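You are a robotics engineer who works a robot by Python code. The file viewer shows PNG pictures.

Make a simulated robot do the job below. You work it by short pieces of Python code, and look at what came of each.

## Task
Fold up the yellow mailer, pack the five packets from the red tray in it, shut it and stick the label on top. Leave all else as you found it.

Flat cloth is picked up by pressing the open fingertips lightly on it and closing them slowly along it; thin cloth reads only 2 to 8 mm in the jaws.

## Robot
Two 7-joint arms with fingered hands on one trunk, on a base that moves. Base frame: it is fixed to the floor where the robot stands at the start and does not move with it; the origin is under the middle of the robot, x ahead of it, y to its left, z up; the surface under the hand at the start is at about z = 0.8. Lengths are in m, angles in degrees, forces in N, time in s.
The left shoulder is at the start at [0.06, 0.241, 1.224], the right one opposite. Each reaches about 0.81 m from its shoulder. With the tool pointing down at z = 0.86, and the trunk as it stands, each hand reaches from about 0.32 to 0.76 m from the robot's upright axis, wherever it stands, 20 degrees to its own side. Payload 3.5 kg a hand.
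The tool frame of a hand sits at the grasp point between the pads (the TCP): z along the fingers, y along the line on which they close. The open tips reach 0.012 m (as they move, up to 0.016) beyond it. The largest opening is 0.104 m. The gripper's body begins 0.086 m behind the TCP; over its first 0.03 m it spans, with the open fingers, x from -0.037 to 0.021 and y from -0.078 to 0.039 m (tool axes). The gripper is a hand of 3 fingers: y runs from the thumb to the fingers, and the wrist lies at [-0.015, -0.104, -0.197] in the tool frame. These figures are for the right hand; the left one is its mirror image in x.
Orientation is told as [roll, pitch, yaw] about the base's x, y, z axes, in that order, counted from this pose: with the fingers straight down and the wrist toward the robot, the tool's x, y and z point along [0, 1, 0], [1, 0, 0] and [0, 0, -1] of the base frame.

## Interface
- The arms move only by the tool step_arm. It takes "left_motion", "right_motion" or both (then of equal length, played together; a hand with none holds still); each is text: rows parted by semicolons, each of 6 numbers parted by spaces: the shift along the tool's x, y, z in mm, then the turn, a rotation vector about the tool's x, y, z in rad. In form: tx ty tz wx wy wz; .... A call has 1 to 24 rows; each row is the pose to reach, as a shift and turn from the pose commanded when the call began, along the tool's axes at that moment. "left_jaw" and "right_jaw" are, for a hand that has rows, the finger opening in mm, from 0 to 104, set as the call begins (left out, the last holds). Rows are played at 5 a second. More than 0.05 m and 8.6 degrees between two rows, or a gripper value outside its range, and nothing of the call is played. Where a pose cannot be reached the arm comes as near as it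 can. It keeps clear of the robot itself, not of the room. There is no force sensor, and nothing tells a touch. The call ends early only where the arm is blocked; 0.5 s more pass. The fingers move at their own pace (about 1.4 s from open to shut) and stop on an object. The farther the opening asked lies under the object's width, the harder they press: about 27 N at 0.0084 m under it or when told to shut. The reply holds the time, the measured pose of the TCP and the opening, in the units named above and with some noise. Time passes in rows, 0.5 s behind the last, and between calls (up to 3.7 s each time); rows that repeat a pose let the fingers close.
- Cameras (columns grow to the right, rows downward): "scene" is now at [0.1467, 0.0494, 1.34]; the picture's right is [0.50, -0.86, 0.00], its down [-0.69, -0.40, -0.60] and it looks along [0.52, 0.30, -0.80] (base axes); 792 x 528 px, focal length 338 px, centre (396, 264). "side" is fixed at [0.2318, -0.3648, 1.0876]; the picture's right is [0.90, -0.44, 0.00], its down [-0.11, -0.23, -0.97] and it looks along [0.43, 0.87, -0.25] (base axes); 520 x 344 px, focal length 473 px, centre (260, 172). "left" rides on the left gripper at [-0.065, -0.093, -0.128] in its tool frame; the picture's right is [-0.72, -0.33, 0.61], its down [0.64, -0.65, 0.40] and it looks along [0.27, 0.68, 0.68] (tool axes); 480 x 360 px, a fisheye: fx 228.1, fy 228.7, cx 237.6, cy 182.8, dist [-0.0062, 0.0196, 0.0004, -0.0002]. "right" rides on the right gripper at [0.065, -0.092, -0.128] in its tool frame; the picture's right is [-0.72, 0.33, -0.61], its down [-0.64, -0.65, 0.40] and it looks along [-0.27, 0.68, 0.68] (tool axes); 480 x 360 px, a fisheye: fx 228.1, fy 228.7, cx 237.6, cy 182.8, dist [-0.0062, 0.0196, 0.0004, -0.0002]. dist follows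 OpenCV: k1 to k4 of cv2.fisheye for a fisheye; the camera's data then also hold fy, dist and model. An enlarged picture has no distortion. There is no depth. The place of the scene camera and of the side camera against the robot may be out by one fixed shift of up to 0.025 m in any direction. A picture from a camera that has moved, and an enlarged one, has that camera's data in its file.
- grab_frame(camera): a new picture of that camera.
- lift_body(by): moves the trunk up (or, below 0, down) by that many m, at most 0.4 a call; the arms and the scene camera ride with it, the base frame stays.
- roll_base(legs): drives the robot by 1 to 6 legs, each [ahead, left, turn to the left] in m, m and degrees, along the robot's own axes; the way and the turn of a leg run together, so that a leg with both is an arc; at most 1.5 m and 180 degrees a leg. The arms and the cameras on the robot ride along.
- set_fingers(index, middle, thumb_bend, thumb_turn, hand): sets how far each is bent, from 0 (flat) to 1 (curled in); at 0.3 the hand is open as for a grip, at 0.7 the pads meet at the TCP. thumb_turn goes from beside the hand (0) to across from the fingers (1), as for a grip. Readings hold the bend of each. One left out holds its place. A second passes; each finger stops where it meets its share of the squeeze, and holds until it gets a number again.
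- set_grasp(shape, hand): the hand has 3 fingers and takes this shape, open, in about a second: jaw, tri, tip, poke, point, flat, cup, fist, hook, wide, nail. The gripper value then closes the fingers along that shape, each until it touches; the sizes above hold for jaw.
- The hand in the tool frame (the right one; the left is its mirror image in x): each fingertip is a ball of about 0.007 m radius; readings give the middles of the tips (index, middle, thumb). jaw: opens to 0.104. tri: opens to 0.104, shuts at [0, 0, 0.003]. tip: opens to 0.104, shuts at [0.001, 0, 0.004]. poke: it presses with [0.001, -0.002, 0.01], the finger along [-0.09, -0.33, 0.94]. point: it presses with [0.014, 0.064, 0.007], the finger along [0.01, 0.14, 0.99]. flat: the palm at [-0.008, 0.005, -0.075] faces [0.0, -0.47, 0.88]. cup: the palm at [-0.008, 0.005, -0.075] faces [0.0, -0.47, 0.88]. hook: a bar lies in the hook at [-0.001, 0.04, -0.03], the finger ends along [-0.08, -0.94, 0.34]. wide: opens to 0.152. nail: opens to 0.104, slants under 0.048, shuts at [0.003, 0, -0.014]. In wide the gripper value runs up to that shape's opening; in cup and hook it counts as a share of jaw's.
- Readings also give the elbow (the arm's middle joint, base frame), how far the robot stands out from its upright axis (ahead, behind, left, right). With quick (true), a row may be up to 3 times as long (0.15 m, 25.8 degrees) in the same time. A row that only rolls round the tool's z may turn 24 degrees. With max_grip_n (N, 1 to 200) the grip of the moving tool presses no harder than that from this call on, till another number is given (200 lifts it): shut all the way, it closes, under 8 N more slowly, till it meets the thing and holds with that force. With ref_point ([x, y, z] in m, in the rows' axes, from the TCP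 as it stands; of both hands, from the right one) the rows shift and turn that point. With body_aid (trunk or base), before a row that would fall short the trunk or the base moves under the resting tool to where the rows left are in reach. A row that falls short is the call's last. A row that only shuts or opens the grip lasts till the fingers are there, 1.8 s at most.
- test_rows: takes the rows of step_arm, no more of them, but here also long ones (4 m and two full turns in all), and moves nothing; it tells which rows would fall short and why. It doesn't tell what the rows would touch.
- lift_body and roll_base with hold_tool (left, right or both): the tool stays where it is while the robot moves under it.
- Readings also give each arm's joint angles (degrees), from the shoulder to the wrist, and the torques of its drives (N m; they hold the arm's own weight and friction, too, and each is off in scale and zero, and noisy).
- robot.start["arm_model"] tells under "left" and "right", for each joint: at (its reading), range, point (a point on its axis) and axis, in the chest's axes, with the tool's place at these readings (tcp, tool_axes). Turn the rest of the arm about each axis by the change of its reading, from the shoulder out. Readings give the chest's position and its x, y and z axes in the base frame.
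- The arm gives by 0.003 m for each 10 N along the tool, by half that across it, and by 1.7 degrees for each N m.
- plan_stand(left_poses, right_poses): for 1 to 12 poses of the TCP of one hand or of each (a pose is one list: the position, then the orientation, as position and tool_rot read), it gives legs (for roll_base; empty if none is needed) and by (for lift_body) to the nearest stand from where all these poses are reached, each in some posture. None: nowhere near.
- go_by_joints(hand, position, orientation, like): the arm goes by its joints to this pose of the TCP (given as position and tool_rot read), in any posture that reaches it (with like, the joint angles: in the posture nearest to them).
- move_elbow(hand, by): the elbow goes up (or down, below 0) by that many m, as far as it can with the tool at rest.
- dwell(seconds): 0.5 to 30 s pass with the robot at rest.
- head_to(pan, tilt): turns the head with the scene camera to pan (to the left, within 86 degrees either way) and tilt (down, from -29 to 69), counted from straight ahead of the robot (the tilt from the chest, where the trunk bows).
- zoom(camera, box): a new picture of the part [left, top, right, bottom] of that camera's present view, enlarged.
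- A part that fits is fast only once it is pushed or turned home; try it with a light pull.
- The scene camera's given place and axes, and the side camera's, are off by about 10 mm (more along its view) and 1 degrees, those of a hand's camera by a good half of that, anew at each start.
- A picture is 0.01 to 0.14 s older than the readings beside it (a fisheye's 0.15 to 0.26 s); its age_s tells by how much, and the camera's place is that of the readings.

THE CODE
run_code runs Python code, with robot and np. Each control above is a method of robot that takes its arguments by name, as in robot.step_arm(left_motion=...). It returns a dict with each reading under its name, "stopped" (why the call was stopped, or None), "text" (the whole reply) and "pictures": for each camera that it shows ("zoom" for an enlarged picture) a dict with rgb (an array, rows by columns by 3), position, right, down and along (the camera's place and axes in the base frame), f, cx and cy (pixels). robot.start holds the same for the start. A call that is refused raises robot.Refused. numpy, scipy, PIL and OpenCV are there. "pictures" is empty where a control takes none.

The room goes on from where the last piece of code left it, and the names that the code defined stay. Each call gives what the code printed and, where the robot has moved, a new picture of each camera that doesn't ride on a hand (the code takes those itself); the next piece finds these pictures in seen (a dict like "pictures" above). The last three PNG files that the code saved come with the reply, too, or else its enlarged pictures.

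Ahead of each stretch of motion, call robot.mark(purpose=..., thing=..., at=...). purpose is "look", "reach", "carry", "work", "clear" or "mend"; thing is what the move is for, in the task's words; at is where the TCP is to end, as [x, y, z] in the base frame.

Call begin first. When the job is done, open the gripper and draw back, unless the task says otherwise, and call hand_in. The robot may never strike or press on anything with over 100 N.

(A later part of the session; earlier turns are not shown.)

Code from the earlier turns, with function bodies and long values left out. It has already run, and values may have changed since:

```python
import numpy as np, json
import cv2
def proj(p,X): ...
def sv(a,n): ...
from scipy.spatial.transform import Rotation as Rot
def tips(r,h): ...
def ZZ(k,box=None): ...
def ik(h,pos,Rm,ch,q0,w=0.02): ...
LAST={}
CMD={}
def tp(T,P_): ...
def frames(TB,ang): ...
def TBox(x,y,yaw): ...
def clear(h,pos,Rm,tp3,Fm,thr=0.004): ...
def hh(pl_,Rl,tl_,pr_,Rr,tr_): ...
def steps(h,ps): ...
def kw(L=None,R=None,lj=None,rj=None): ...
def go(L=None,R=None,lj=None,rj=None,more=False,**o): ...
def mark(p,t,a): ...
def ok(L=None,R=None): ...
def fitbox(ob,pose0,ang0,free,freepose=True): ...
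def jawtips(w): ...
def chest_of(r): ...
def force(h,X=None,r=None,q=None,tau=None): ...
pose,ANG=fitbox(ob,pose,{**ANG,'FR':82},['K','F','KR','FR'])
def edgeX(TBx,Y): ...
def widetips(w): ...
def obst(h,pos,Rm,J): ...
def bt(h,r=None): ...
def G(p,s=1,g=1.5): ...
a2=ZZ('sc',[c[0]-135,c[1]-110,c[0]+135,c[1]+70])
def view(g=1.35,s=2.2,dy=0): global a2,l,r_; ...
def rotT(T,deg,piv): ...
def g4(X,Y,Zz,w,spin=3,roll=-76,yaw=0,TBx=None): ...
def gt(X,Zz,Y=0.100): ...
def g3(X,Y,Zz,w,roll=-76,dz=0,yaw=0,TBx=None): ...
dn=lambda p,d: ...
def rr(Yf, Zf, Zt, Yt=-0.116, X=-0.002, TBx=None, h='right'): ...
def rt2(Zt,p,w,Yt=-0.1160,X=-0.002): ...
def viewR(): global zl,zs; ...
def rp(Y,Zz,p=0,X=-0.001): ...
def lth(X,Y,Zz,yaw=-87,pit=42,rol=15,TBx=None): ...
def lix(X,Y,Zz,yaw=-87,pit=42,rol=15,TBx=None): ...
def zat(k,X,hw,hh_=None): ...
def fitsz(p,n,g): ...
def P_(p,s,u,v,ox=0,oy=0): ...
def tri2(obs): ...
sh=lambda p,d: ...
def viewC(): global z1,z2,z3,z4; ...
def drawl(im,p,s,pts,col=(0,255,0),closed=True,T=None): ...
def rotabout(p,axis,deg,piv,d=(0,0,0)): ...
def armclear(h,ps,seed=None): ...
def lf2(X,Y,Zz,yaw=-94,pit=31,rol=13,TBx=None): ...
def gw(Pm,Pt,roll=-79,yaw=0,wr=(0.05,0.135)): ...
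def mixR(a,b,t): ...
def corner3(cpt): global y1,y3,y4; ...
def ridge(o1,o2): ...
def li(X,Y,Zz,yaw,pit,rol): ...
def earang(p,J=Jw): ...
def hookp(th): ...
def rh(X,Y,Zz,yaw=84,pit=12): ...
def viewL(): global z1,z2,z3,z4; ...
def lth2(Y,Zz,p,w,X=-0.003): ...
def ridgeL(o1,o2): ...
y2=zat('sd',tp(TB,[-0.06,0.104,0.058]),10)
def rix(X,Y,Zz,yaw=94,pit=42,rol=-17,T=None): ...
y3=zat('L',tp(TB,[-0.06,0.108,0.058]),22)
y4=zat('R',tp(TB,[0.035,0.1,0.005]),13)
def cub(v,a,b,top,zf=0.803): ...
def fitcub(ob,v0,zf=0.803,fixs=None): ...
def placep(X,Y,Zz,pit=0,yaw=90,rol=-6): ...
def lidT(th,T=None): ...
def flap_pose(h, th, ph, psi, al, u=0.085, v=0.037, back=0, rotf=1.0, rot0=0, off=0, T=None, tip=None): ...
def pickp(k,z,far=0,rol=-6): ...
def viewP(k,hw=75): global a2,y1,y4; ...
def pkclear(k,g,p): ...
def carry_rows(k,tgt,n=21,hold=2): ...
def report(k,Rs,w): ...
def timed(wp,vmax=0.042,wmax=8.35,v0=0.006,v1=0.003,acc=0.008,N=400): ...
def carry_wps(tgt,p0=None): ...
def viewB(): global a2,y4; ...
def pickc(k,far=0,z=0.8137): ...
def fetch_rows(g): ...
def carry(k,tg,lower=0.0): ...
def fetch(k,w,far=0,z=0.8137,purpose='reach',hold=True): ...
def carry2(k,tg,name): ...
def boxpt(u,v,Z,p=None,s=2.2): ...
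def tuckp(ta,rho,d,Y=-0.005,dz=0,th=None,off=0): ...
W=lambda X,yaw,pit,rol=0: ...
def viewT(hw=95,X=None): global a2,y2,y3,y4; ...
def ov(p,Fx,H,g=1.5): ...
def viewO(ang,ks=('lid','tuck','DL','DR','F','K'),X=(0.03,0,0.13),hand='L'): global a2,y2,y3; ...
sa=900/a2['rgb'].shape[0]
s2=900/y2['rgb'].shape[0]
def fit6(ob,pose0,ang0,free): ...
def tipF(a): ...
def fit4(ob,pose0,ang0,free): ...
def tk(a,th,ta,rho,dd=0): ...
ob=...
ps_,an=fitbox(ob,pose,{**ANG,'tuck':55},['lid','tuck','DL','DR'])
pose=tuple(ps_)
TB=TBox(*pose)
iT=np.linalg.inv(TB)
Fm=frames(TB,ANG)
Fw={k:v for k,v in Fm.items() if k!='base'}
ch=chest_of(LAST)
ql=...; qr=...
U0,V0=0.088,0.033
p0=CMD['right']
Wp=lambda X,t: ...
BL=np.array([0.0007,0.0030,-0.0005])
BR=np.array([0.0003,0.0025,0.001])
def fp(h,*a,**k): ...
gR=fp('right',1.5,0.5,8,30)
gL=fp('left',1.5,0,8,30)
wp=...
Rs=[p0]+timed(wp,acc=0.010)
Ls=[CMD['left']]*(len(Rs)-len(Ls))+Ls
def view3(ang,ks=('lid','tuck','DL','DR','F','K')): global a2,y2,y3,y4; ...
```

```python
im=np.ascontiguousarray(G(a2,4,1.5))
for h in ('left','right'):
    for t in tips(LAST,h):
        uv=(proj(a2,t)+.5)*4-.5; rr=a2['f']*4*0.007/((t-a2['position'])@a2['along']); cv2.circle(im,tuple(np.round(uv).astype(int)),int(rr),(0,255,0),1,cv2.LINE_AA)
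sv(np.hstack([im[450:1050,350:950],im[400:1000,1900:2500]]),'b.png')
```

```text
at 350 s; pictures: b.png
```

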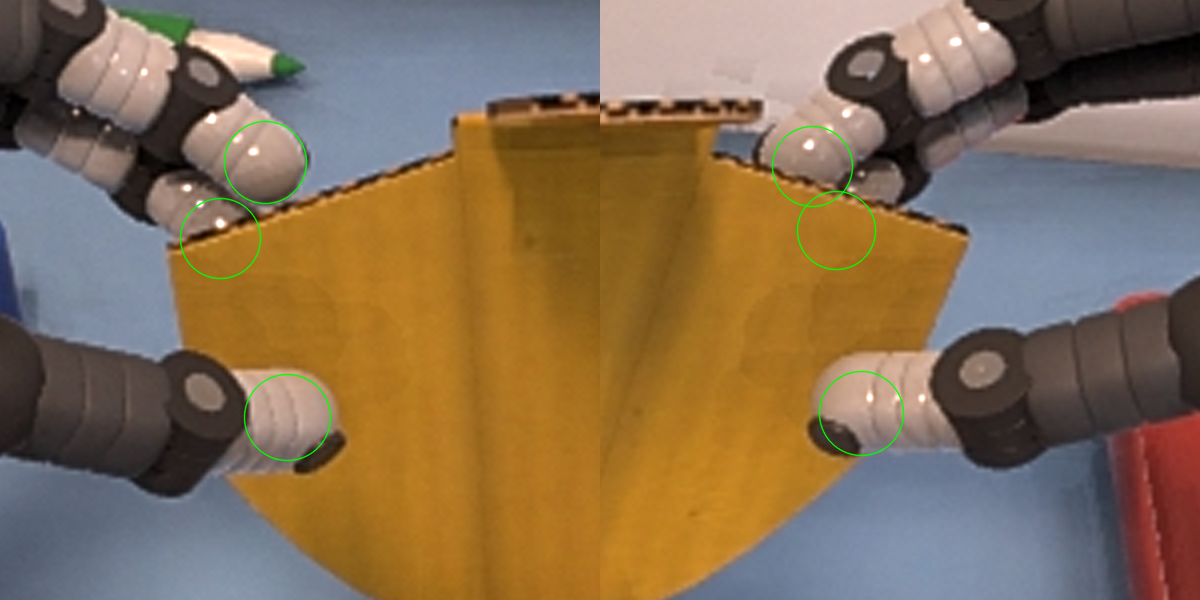

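```python
seq=[(1.5,2.5,15),(1.5,8,22),(1.5,15,29),(1.5,23,36),(1.5,33,43),(1.5,44,49),(2,55,53),(2.5,64,54)]
Ls=[CMD['left']]+[fp('left',*s,30) for s in seq]; Rs=[CMD['right']]+[fp('right',*s,30) for s in seq]
print([hh(*a,jawtips(0.003),*b,jawtips(0.003))[0] for a,b in zip(Ls,Rs)])
assert ok(Ls,Rs)
mark('work','mailer dust flaps',Rs[-1][0]); r=go(Ls,Rs,lj=0,rj=0,more=True); print(bt('left'),bt('right'),force('left'),force('right'))
view3({'DL':62,'DR':62,'lid':2.5})
```

```text
[241, 240, 237, 234, 229, 201, 165, 137, 124]
t 354.3 stopped: None
left: p[0.5285, 0.3069, 0.9505] r[-62.1, -1.7, 71.8] w0.0001 b[0.7, 0.71, 0.68, 1.0] q[43.1, 24.4, -73.3, 114.6, -26.7, -93.5, 151.8] dev mm [-2.   2.3  2.8] deg [ 0.2 -0.1  0.4]
   tips(tool) [[-0.0064, 0.0025, 0.0042], [0.0068, 0.0023, 0.0027], [-0.0004, -0.0093, 0.0028]] tau [8.47, -3.85, 3.17, 5.38, -0.7, 1.71, -0.08] elbow [0.1978, 0.5088, 0.9973]
right: p[0.5989, 0.0827, 0.9504] r[62.0, -1.7, -37.3] w0.0 b[0.7, 0.71, 0.68, 1.0] q[9.5, 14.4, -19.3, 118.3, -14.4, -52.5, 100.2] dev mm [ 1.5 -6.8  1.2] deg [-0.2 -0.2 -0.7]
   tips(tool) [[0.0062, 0.0025, 0.0047], [-0.012, 0.002, 0.003], [0.0, -0.009, 0.0013]] tau [8.51, -1.11, -2.17, 6.17, 0.62, 1.51, 0.09] elbow [0.1885, -0.1516, 0.9294]
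[[ 33.3 115.9 153.8]
 [ 27.2 120.4 142.8]
 [ 23.2 108.8 148.8]] [[  33.7 -115.   153.2]
 [  25.5 -120.7  138. ]
 [  22.3 -109.1  149. ]] [-1.1  6.6 -0.5] [ 0.1 -7.6  0.6]
at 354 s; pictures: scene, side, a.png, b.png
```

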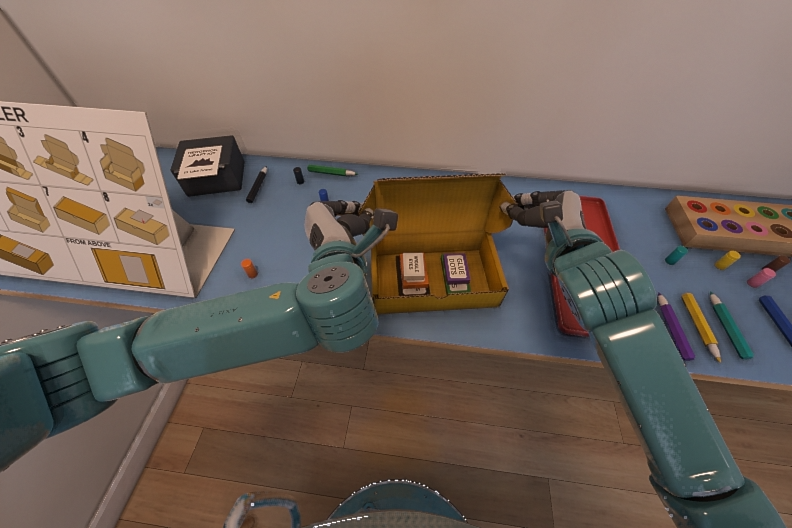

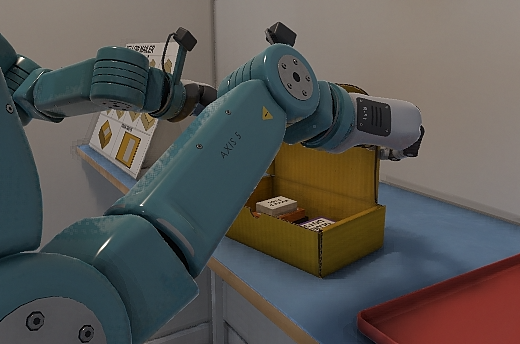

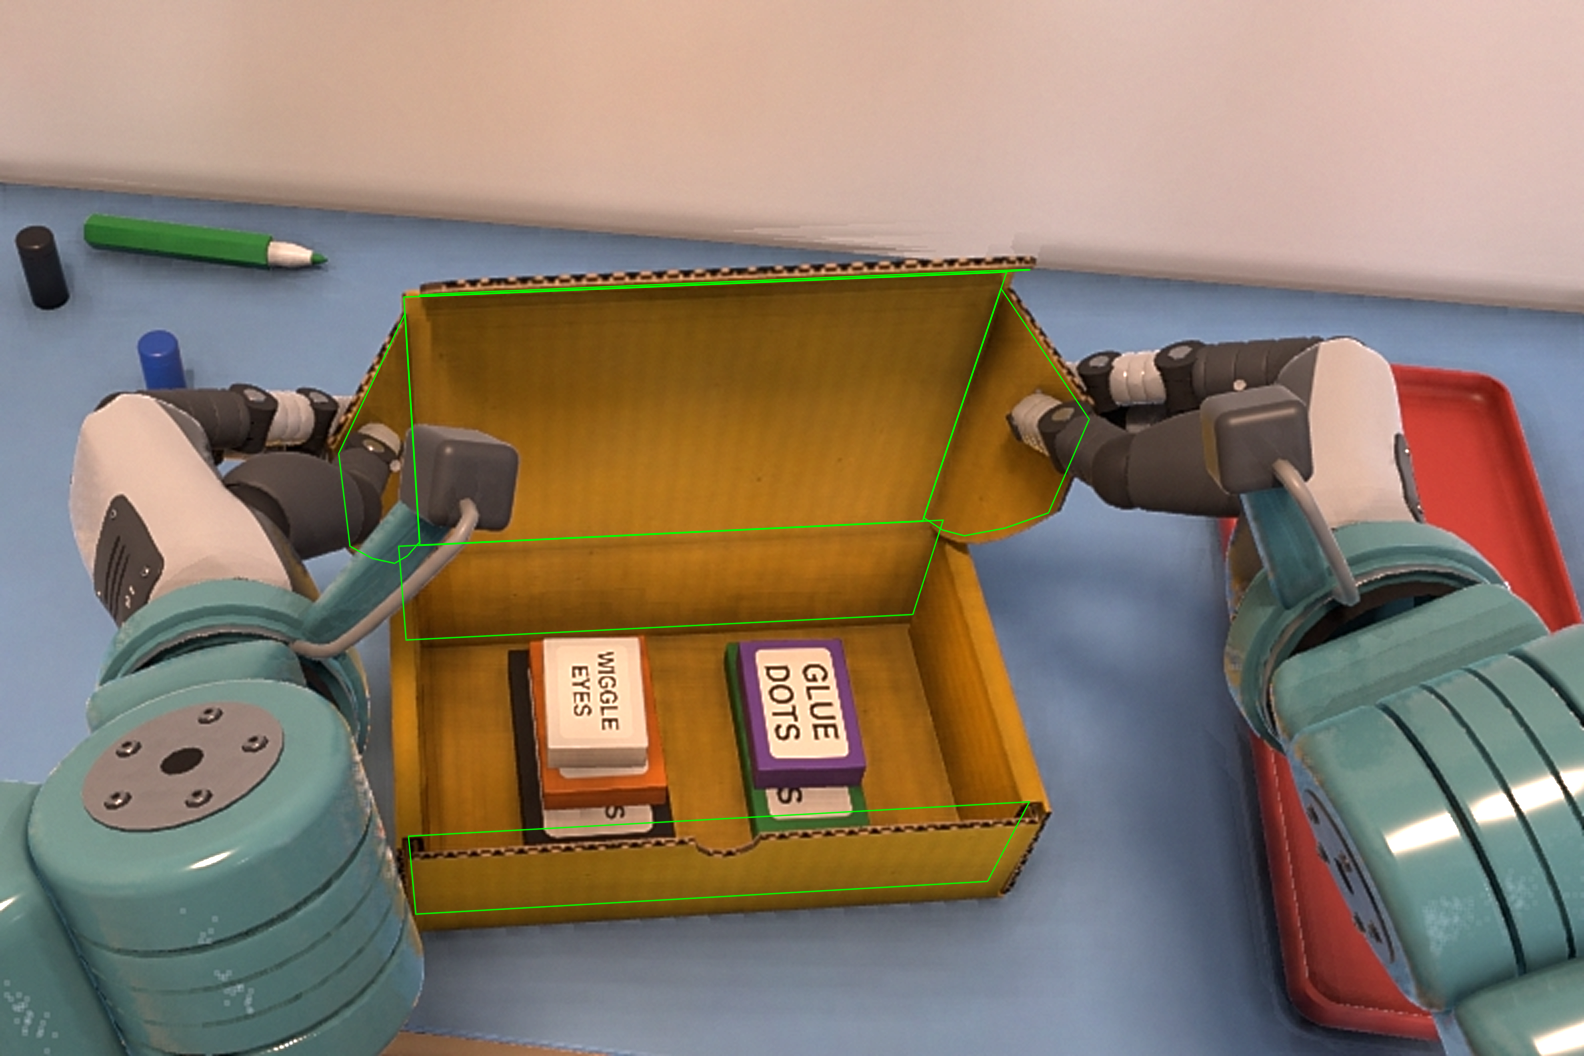

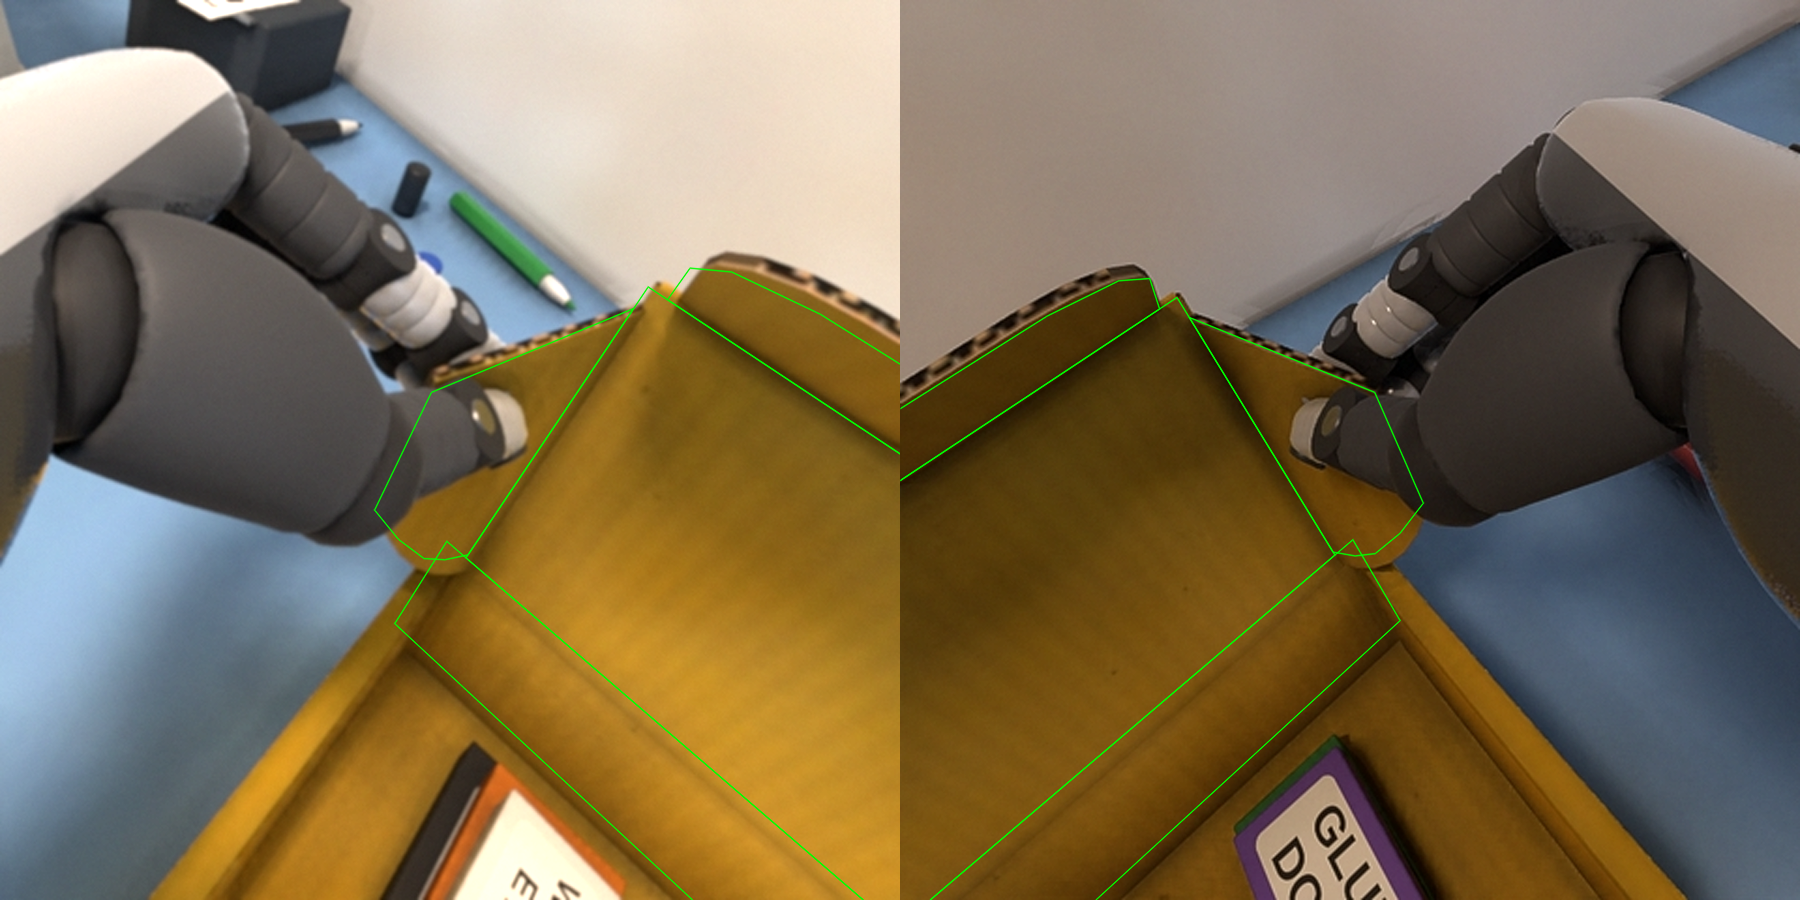

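```python
ob=[(a2,2,1001,897,'F',(0,0.1075,-0.0015)),(a2,2,1050,815,'RO',(0.0585,-0.065,-0.0015)),(a2,2,411,855,'F',(0.057,-0.1045,0)),(a2,2,404,298,'lid',(0.124,0.098)),(a2,2,1008,273,'lid',(0.124,-0.098)),
(a2,2,1090,415,'DR',(0.0485,0.1,0)),(a2,2,1057,513,'DR',(0.0485,0.054,0)),(a2,2,333,445,'DL',(0.0485,-0.1,0)),(a2,2,908,622,'base',(0.062,-0.098)),(a2,2,422,645,'base',(0.062,0.098))]
ps_,an=fitbox(ob,pose,{**ANG,'DL':58,'DR':58},['lid','DL','DR'])
Fx=frames(TBox(*ps_),an)
for h,k in (('left','DL'),('right','DR')):
    iF=np.linalg.inv(Fx[k]); print(h,np.round([(iF@np.r_[t,1])[:3]*1000 for t in tips(LAST,h)],1).tolist())
Fl={k:Fx[k] for k in ('lid','DL','DR','F','K','RO','LO')}; y2=zat('sd',tp(TB,(0.02,-0.05,0.08)),90)
sv(ov(y2,Fl,900),'b.png')
```

```text
pose [ 0.5333  0.1841 17.3069] {'F': 87.5, 'FR': 91.0, 'FL': 91.0, 'K': 90.7, 'lid': -0.6, 'DR': 62.2, 'KR': 91.0, 'KL': 91.0, 'RO': 90.0, 'RS': 90.0, 'RI': 90.0, 'DL': 59.1, 'LO': 90.0, 'LS': 90.0, 'LI': 90.0, 'tuck': 47.0} res [0.5 1.7 1.7 1.  2.  1.1 1.1 0.  2.7 2.1]
left [[30.8, -94.8, -5.1], [38.3, -83.9, -5.8], [35.8, -89.8, 6.2]]
right [[28.6, 94.3, -4.9], [38.6, 79.0, -6.2], [36.0, 90.1, 5.6]]
at 354 s; pictures: b.png
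```

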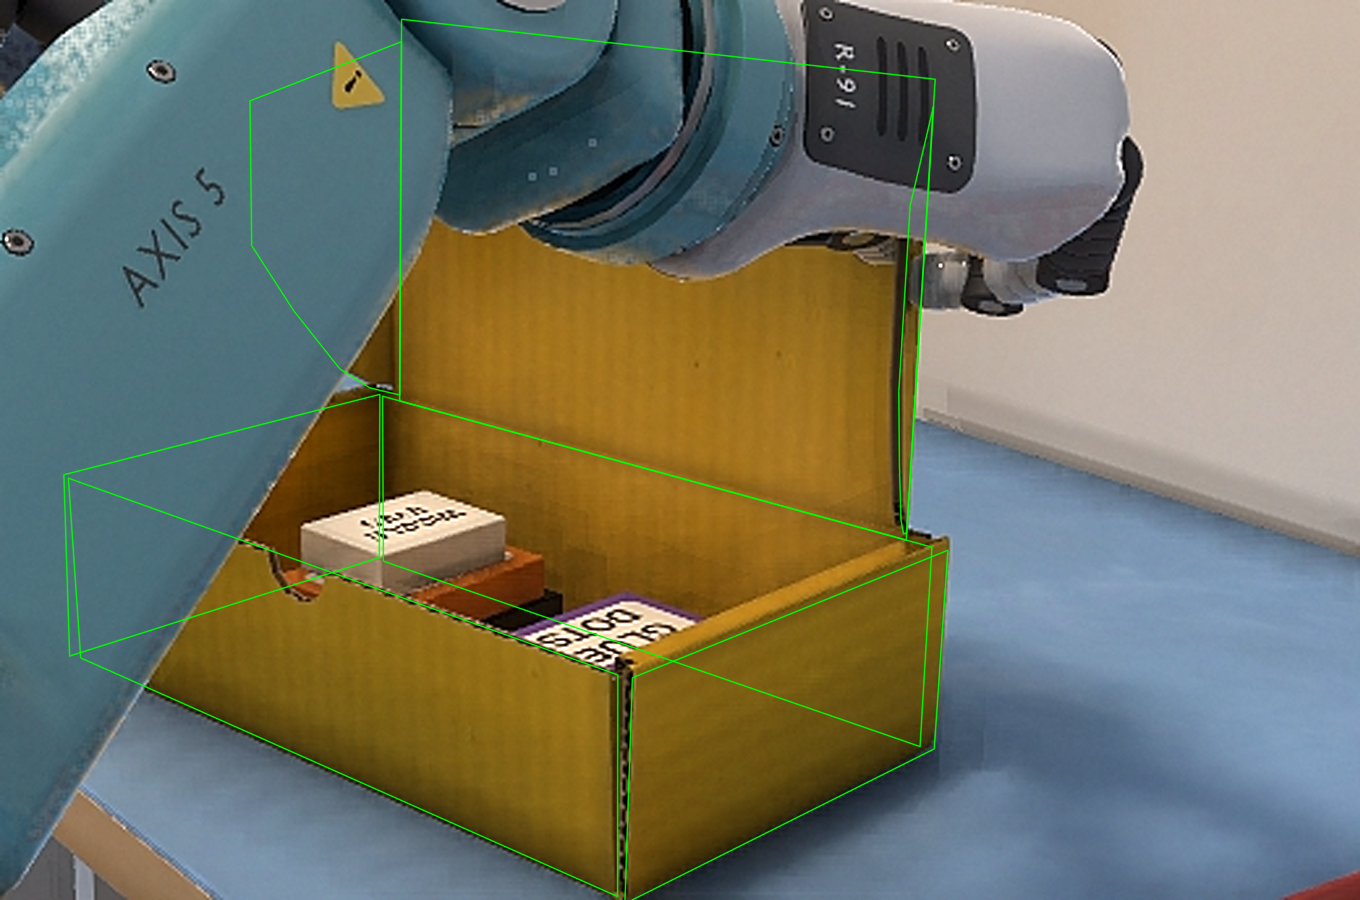

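```python
pose=tuple(ps_); TB=TBox(*pose); iT=np.linalg.inv(TB); U0,V0=0.0885,0.034
def both(th,ph,psi,off,rotf=0.4,al=30,dz=0,**k): return [dn(fp(h,th,ph,psi,al,off=off,rotf=rotf,**k),dz) for h in ('left','right')]
print([np.round((b[0]-CMD[h][0])*1000,1) for h,b in zip(('left','right'),both(-0.6,60.5,54,-0.0045))])
seq=[(0,63,54,-0.0065),(1.5,70,54,-0.007),(3,79,54,-0.0065),(5,88,54,-0.006),(7,95,54,-0.0055),(9,98,54,-0.0055)]
P_=[both(*s,dz=0.001) for s in seq]; Ls=[p[0] for p in P_]; Rs=[p[1] for p in P_]
print([hh(*a,jawtips(0.007),*b,jawtips(0.007)) for a,b in zip(Ls,Rs)][-1])
assert ok(Ls,Rs)
mark('work','mailer dust flaps',Rs[-1][0]); r=go(Ls,Rs,lj=7,rj=7,more=True); print(bt('left'),bt('right'),force('left'),force('right'))
view3({'DL':98,'DR':98,'lid':9})
```

```text
[array([-2. , -3.1,  2.3]), array([-3.3, -0.1,  2.3])]
(74, np.str_('cam'), np.str_('cam'))
t 356.1 stopped: None
left: p[0.5188, 0.2765, 0.9457] r[-63.2, -2.2, 71.9] w0.0094 b[0.64, 0.7, 0.65, 1.0] q[39.0, 19.0, -72.9, 112.6, -33.4, -94.5, 150.0] dev mm [-1.7  1.6  3.5] deg [-0.  -0.3  0.5]
   tips(tool) [[-0.0069, 0.0143, 0.0044], [0.0108, 0.0082, 0.0032], [-0.0007, -0.0114, 0.0011]] tau [6.38, -3.05, 1.55, 4.36, 0.26, 1.56, -0.3] elbow [0.1899, 0.4826, 0.9822]
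right: p[0.5716, 0.1012, 0.9454] r[63.1, -2.6, -37.2] w0.012 b[0.63, 0.69, 0.65, 1.0] q[5.8, 12.8, -22.9, 120.5, -21.6, -51.7, 103.9] dev mm [-0.8 -5.5  1.7] deg [-0.1 -0.5 -0.4]
   tips(tool) [[0.0049, 0.0159, 0.0047], [-0.0121, 0.0086, 0.0045], [-0.0002, -0.0145, 0.0027]] tau [6.86, -0.77, -1.06, 5.64, 0.28, 1.05, 0.11] elbow [0.1697, -0.1475, 0.9271]
[[ 27.6  99.9 149.9]
 [ 17.  100.7 134.4]
 [  8.1  82.5 144.9]] [[ 26.3 -99.7 147.9]
 [ 16.  -98.9 132.5]
 [  5.4 -77.5 142.8]] [-1.6  6.3  3.9] [ 0.5 -4.4  1.1]
at 356 s; pictures: scene, side, a.png, b.png
```

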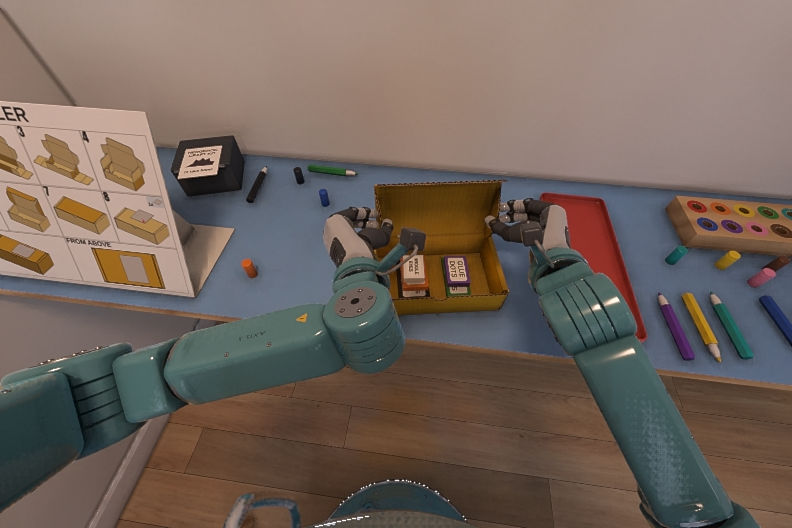

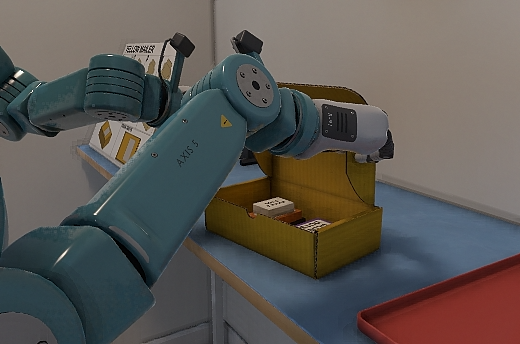

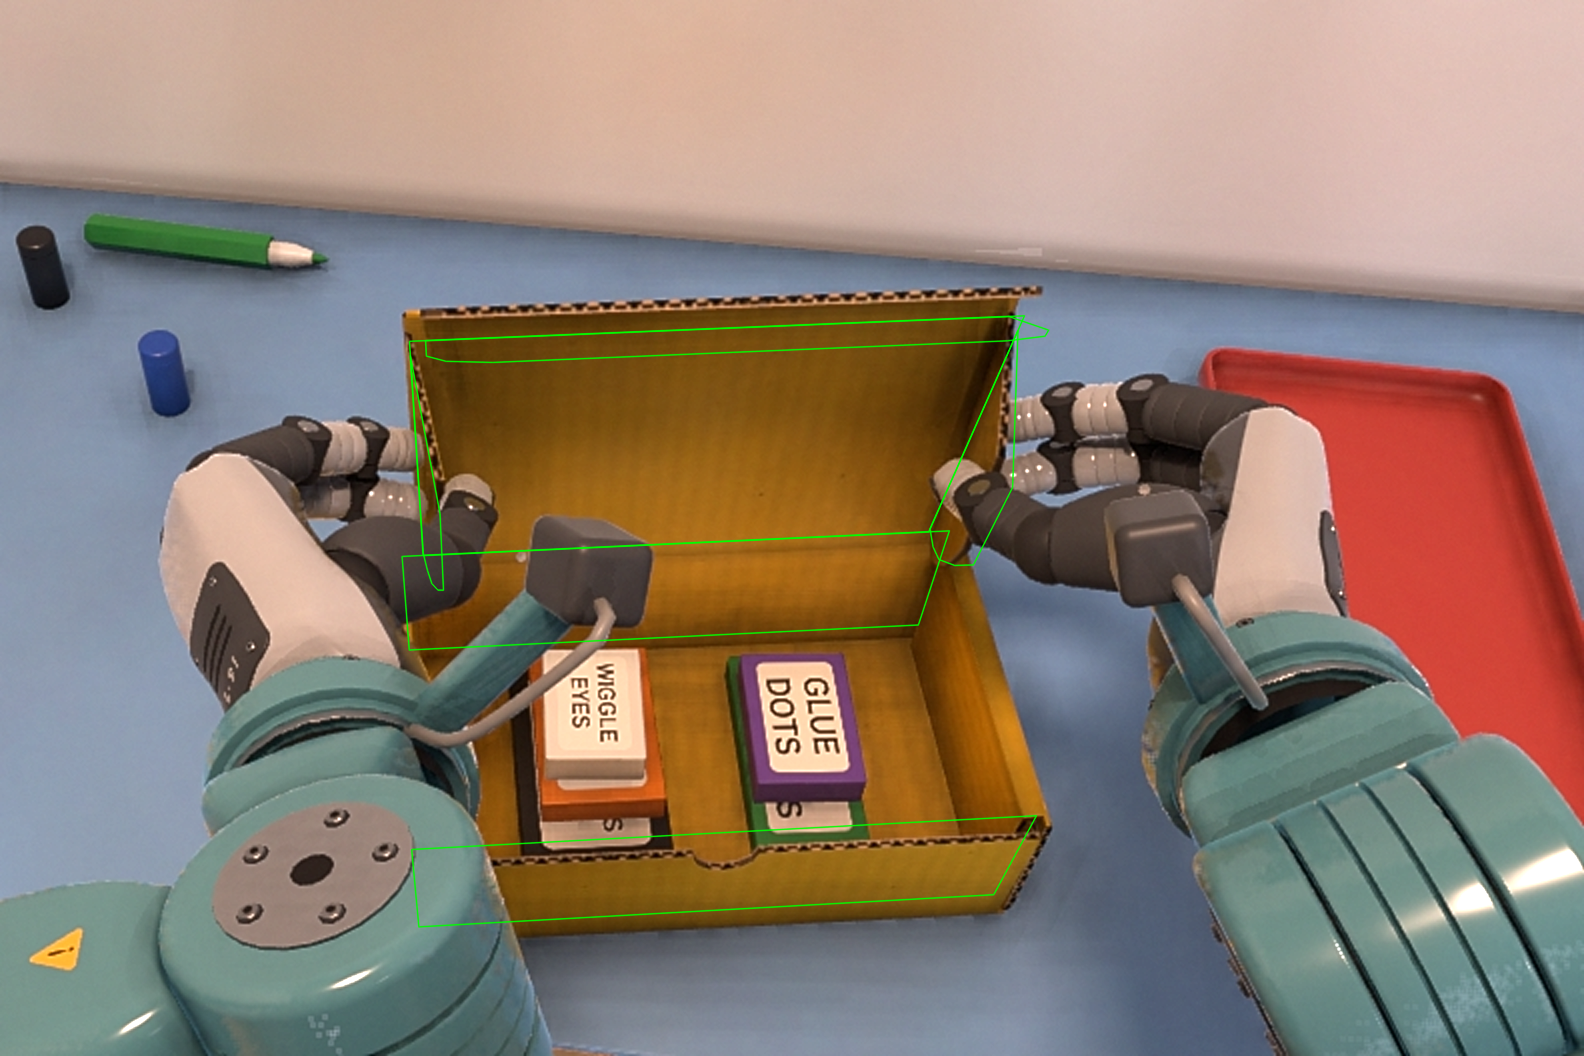

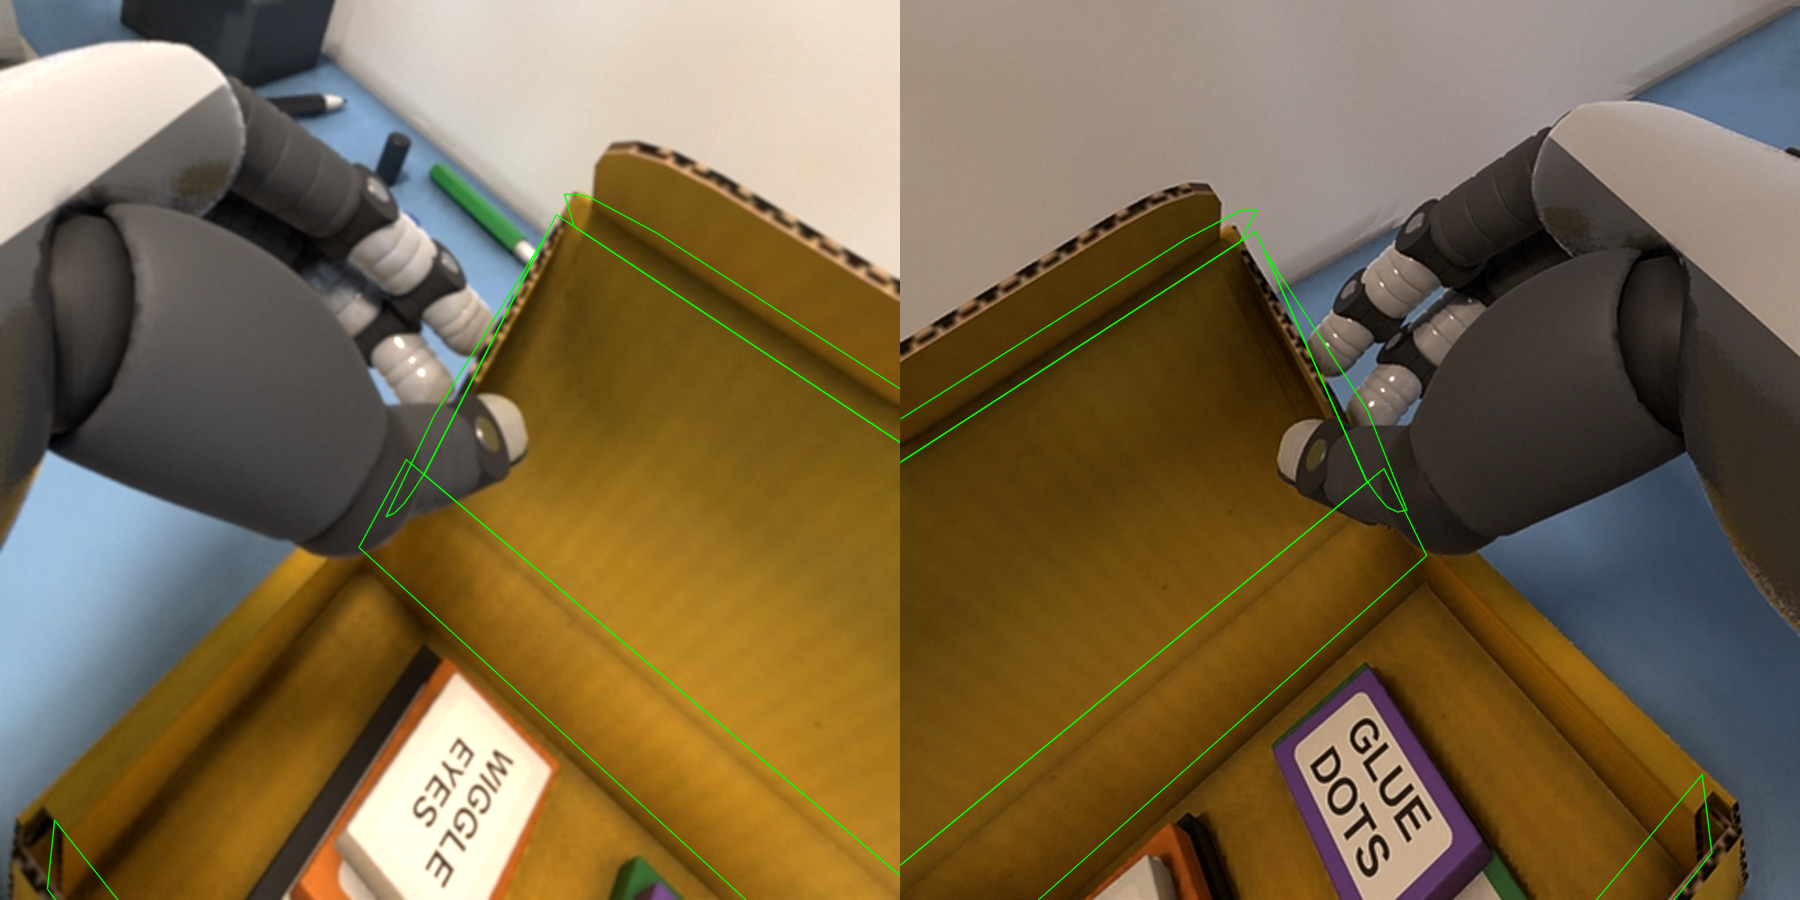

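```python
y2=zat('sd',tp(TB,(0.02,-0.05,0.09)),100)
ob=[(a2,2,1003,913,'F',(0,0.1075,-0.0015)),(a2,2,1051,831,'RO',(0.0585,-0.065,-0.0015)),(a2,2,404,316,'lid',(0.124,0.098)),(a2,2,912,637,'base',(0.062,-0.098)),(a2,2,725,867,'F',(0.047,0,0)),
(a2,2,438,480,'DL',(0.0485,-0.1,0)),(a2,2,1000,468,'DR',(0.0485,0.1,0)),(a2,2,460,313,'tuck',(0.052,0.073,0))]
ps_,an=fitbox(ob,pose,{**ANG,'DL':98,'DR':98},['lid','DL','DR','tuck'])
Fx=frames(TBox(*ps_),an)
for h,k in (('left','DL'),('right','DR')):
    iF=np.linalg.inv(Fx[k]); print(h,np.round([(iF@np.r_[t,1])[:3]*1000 for t in tips(LAST,h)],1).tolist())
Fl={k:Fx[k] for k in ('lid','DL','DR','F','K','RO','LO','tuck')}
sv(ov(y2,Fl,1000),'a.png'); sv(np.hstack([ov(y3,Fl,900),ov(y4,Fl,900)]),'b.png')
```

```text
pose [ 0.5267  0.1838 16.5319] {'F': 87.5, 'FR': 91.0, 'FL': 91.0, 'K': 90.7, 'lid': 2.2, 'DR': 101.4, 'KR': 91.0, 'KL': 91.0, 'RO': 90.0, 'RS': 90.0, 'RI': 90.0, 'DL': 100.0, 'LO': 90.0, 'LS': 90.0, 'LI': 90.0, 'tuck': 46.6} res [1.7 0.6 1.8 3.  2.7 0.8 1.9 7.1]
left [[24.8, -92.3, -6.6], [35.9, -77.4, -9.2], [47.0, -88.3, 7.4]]
right [[22.9, 90.2, -9.1], [33.8, 75.4, -10.6], [48.2, 86.3, 8.2]]
at 356 s; pictures: a.png, b.png
```

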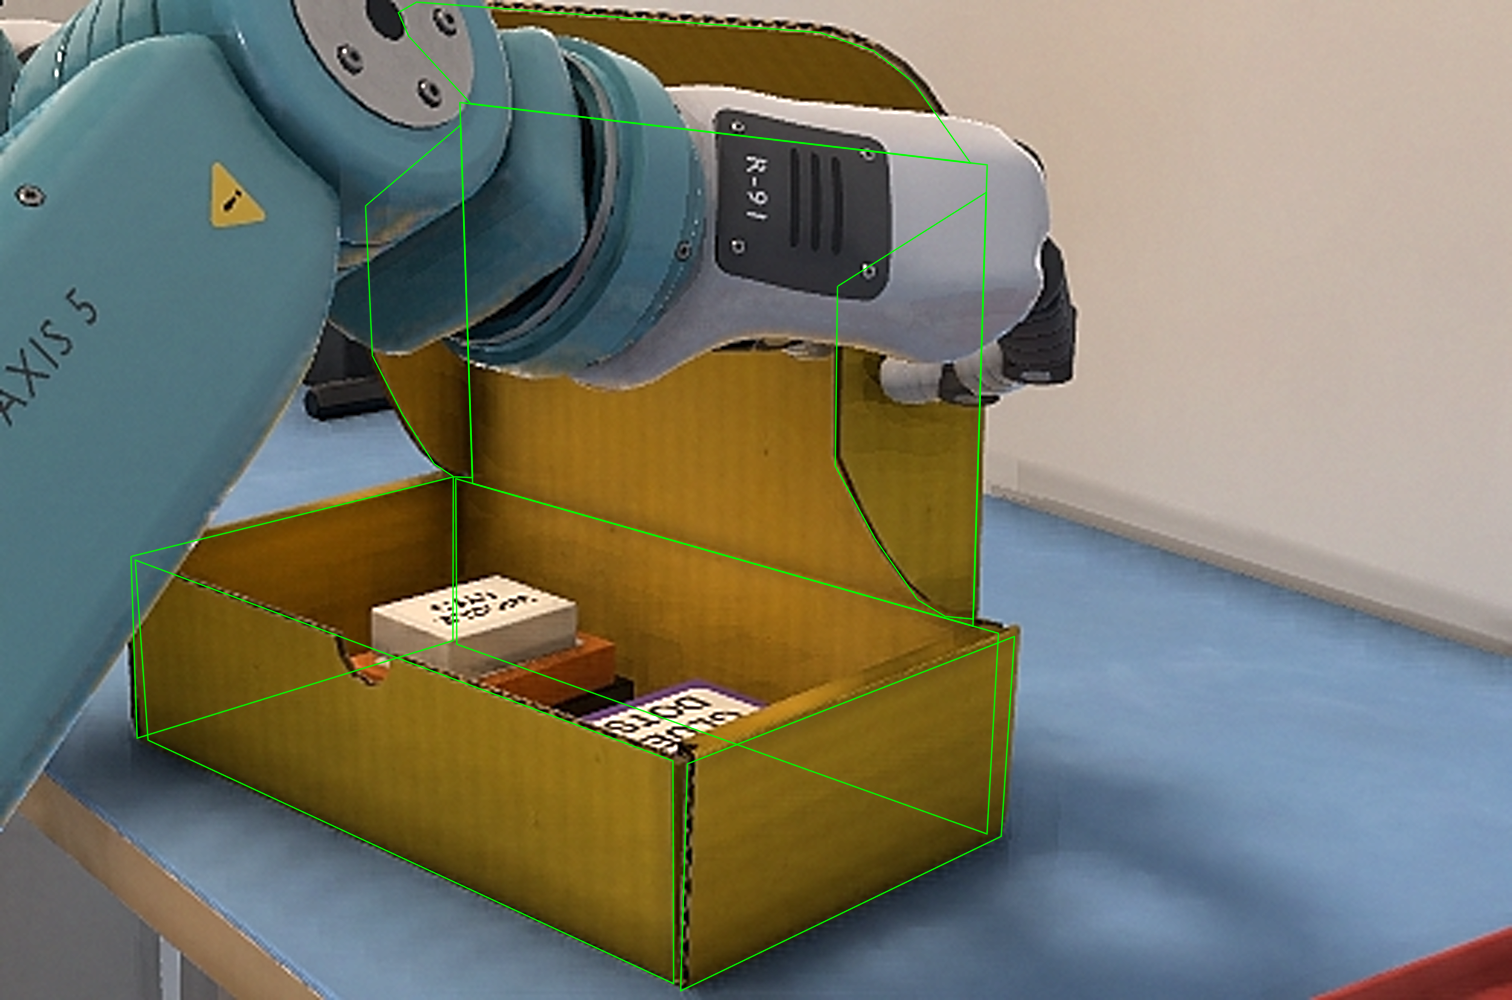

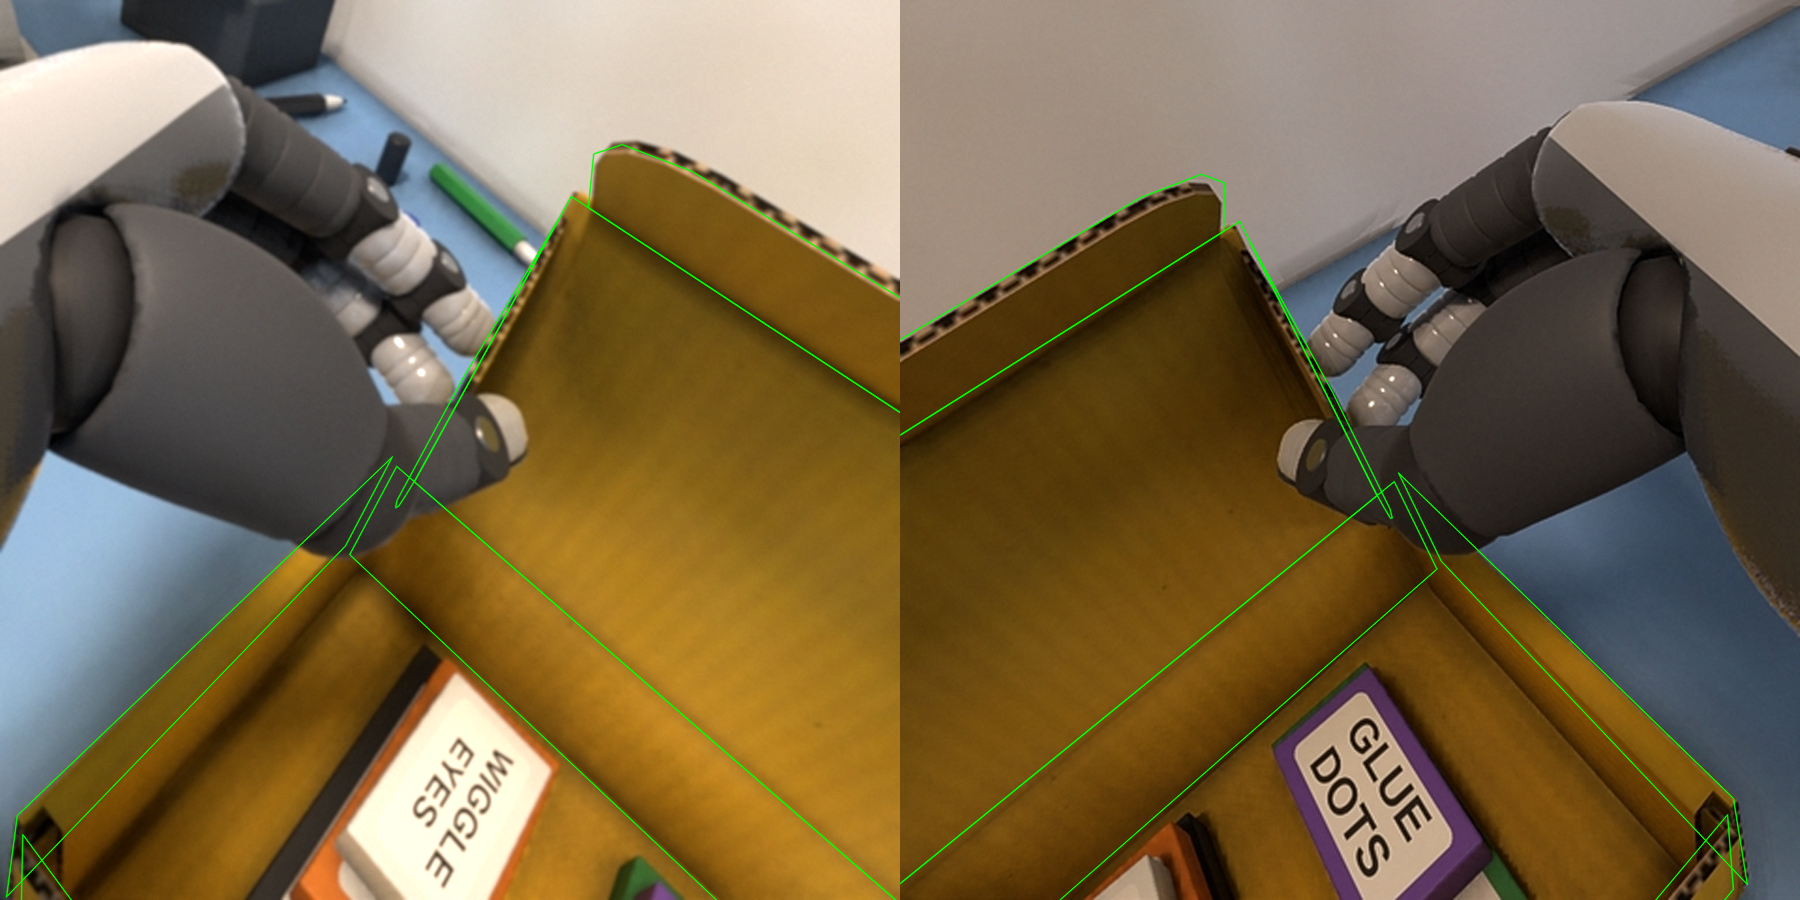

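```python
pose=tuple(ps_); TB=TBox(*pose); iT=np.linalg.inv(TB); ANG.update(lid=2.2,DL=100,DR=101,tuck=46)
C0={h:CMD[h] for h in CMD}
def lower(th,rot,dz=0.003,out=0.0,dx=0.0):
    o=[]
    for h,k,sg in (('left','DL',1),('right','DR',-1)):
        l=[0.036,-sg*0.086,0]; Pa=tp(frames(TB,ANG)[k],l); Pb=tp(frames(TB,{**ANG,'lid':th})[k],l)
        Rr=Rot.from_rotvec(-TB[:3,1]*np.radians(rot)).as_matrix(); act=np.array(A0[h]); 
        o.append((Pb+Rr@(act-Pa)+(C0[h][0]-act)+TB[:3,:3]@[dx,sg*out,-dz],Rr@C0[h][1]))
    return o
A0={h:LAST[h+'_position'] for h in C0}
seq=[(3,0.5,0.0015),(6,3,0.003),(10,6,0.0035),(15,9.5,0.0035),(21,13,0.0035),(27,16,0.0035),(32,18,0.0035)]
P_=[lower(*s) for s in seq]; Ls=[p[0] for p in P_]; Rs=[p[1] for p in P_]
P2=[lower(*s) for s in [(40,20.5,0.003),(48,23,0.003)]]
print(robot.test_rows(**kw(Ls+[p[0] for p in P2],Rs+[p[1] for p in P2]))['text'])
for s,(a,b) in zip(seq+[(40,),(48,)],P_+P2):
    Fx=frames(TB,{**ANG,'lid':s[0]}); print(s,hh(*a,jawtips(0.009),*b,jawtips(0.009))[0],[c_ for c_ in clear('right',*b,jawtips(0.009),Fx,0.012) if not c_.startswith('DR')])
```

```text
right hand would fall short: row 9 (row 9: joint 7 at its end (1 is at the shoulder); short by 0.01 m and 2.0 degrees; another posture of the arm reaches the last pose; with body_aid the robot looks for a place from which the rows are in reach)
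left fingertips at the last pose, as now bent (base frame): [[0.482, 0.269, 0.893], [0.478, 0.269, 0.876], [0.472, 0.247, 0.882]]
right fingertips at the last pose, as now bent (base frame): [[0.539, 0.086, 0.894], [0.536, 0.085, 0.875], [0.517, 0.102, 0.88]]
(3, 0.5, 0.0015) 74 []
(6, 3, 0.003) 74 []
(10, 6, 0.0035) 74 []
(15, 9.5, 0.0035) 74 []
(21, 13, 0.0035) 74 []
(27, 16, 0.0035) 74 []
(32, 18, 0.0035) 74 []
(40,) 74 []
(48,) 74 ['RO/middle:12', 'RS/middle:10', 'RI/middle:10']
at 356 s; pictures: scene, side
```

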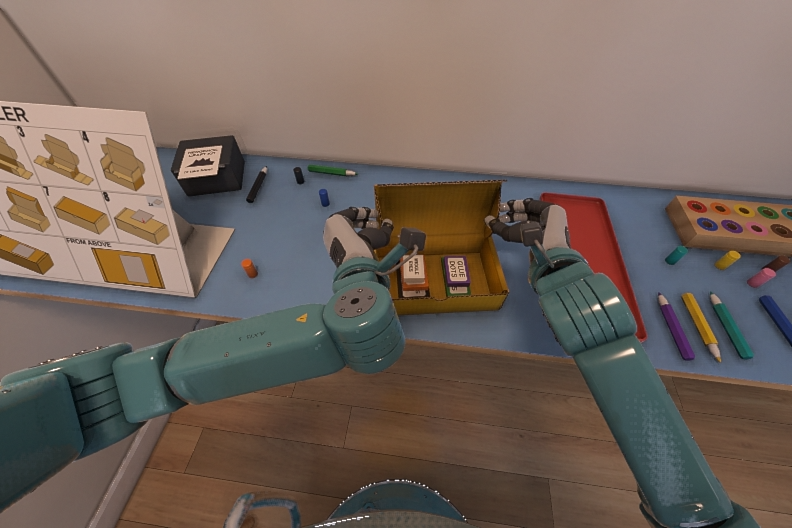

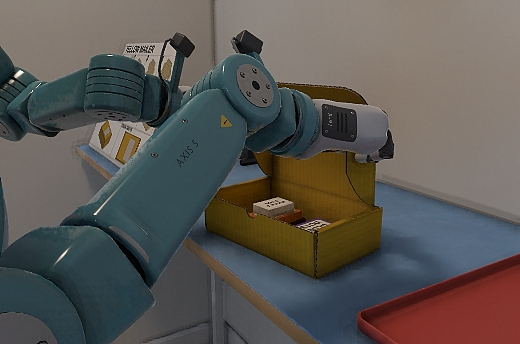

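```python
seq=[(3,0.5,0.0015),(6,2.5,0.003),(10,5,0.0035),(15,7.5,0.0035),(21,10,0.0035),(27,12,0.0035),(32,13,0.0035)]
P_=[lower(*s) for s in seq]; Ls=[p[0] for p in P_]; Rs=[p[1] for p in P_]
P2=[lower(*s) for s in [(40,14,0.003),(48,14.5,0.003),(53,15,0.003)]]
assert ok(Ls+[p[0] for p in P2],Rs+[p[1] for p in P2])
mark('work','mailer lid',Rs[-1][0]); r=go(Ls,Rs,more=True); print(bt('left'),bt('right'),force('left'),force('right'))
def view4(ang,ks=('lid','tuck','DL','DR','F','K','RO','LO'),hw=110):
    global a2,y2,y3,y4
    a2=ZZ('sc',[320,150,590,350]); y3=zat('L',np.array(LAST['left_position']),hw); y4=zat('R',np.array(LAST['right_position']),hw); y2=zat('sd',tp(TB,(0.0,-0.05,0.07)),100)
    Fx=frames(TB,{**ANG,**ang}); Fl={k:Fx[k] for k in ks}
    sv(ov(a2,Fl,1056),'a.png'); sv(np.hstack([ov(y3,Fl,800),ov(y4,Fl,800)]),'b.png'); sv(ov(y2,Fl,1032),'c.png')
view4({'lid':32})
```

```text
t 358.0 stopped: None
left: p[0.4824, 0.2649, 0.9097] r[-74.4, -9.5, 73.2] w0.0084 b[0.64, 0.7, 0.66, 1.0] q[29.7, 18.7, -79.4, 104.4, -57.2, -90.4, 162.7] dev mm [-2.7  0.5  2.9] deg [-0.2 -0.7  0.6]
   tips(tool) [[-0.0057, 0.0134, 0.0049], [0.0112, 0.0068, 0.0027], [-0.0017, -0.0101, 0.0024]] tau [5.23, -3.54, 1.09, 4.26, -0.13, 1.63, -0.29] elbow [0.1487, 0.4703, 0.9554]
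right: p[0.5371, 0.0894, 0.9094] r[73.8, -10.3, -38.7] w0.0111 b[0.64, 0.69, 0.66, 1.0] q[-8.7, 8.2, -18.3, 113.6, -53.4, -23.4, 128.1] dev mm [ 0.1 -6.9  0.9] deg [-0.  -0.6 -0.8]
   tips(tool) [[0.0058, 0.0151, 0.004], [-0.0104, 0.0093, 0.0025], [0.0017, -0.0094, 0.0004]] tau [4.2, -1.17, -3.74, 5.12, 0.09, 1.85, -0.01] elbow [0.0932, -0.1357, 0.9268]
[[ -7.3  97.4 115.5]
 [-15.   97.8  99. ]
 [-22.7  80.4 108.5]] [[  -4.4 -101.9  116. ]
 [ -11.  -102.8  100.1]
 [ -21.6  -85.2  108.7]] [-3.1  6.3  3.9] [ -3.9 -10.2   2.7]
at 358 s; pictures: scene, side, a.png, b.png, c.png
```

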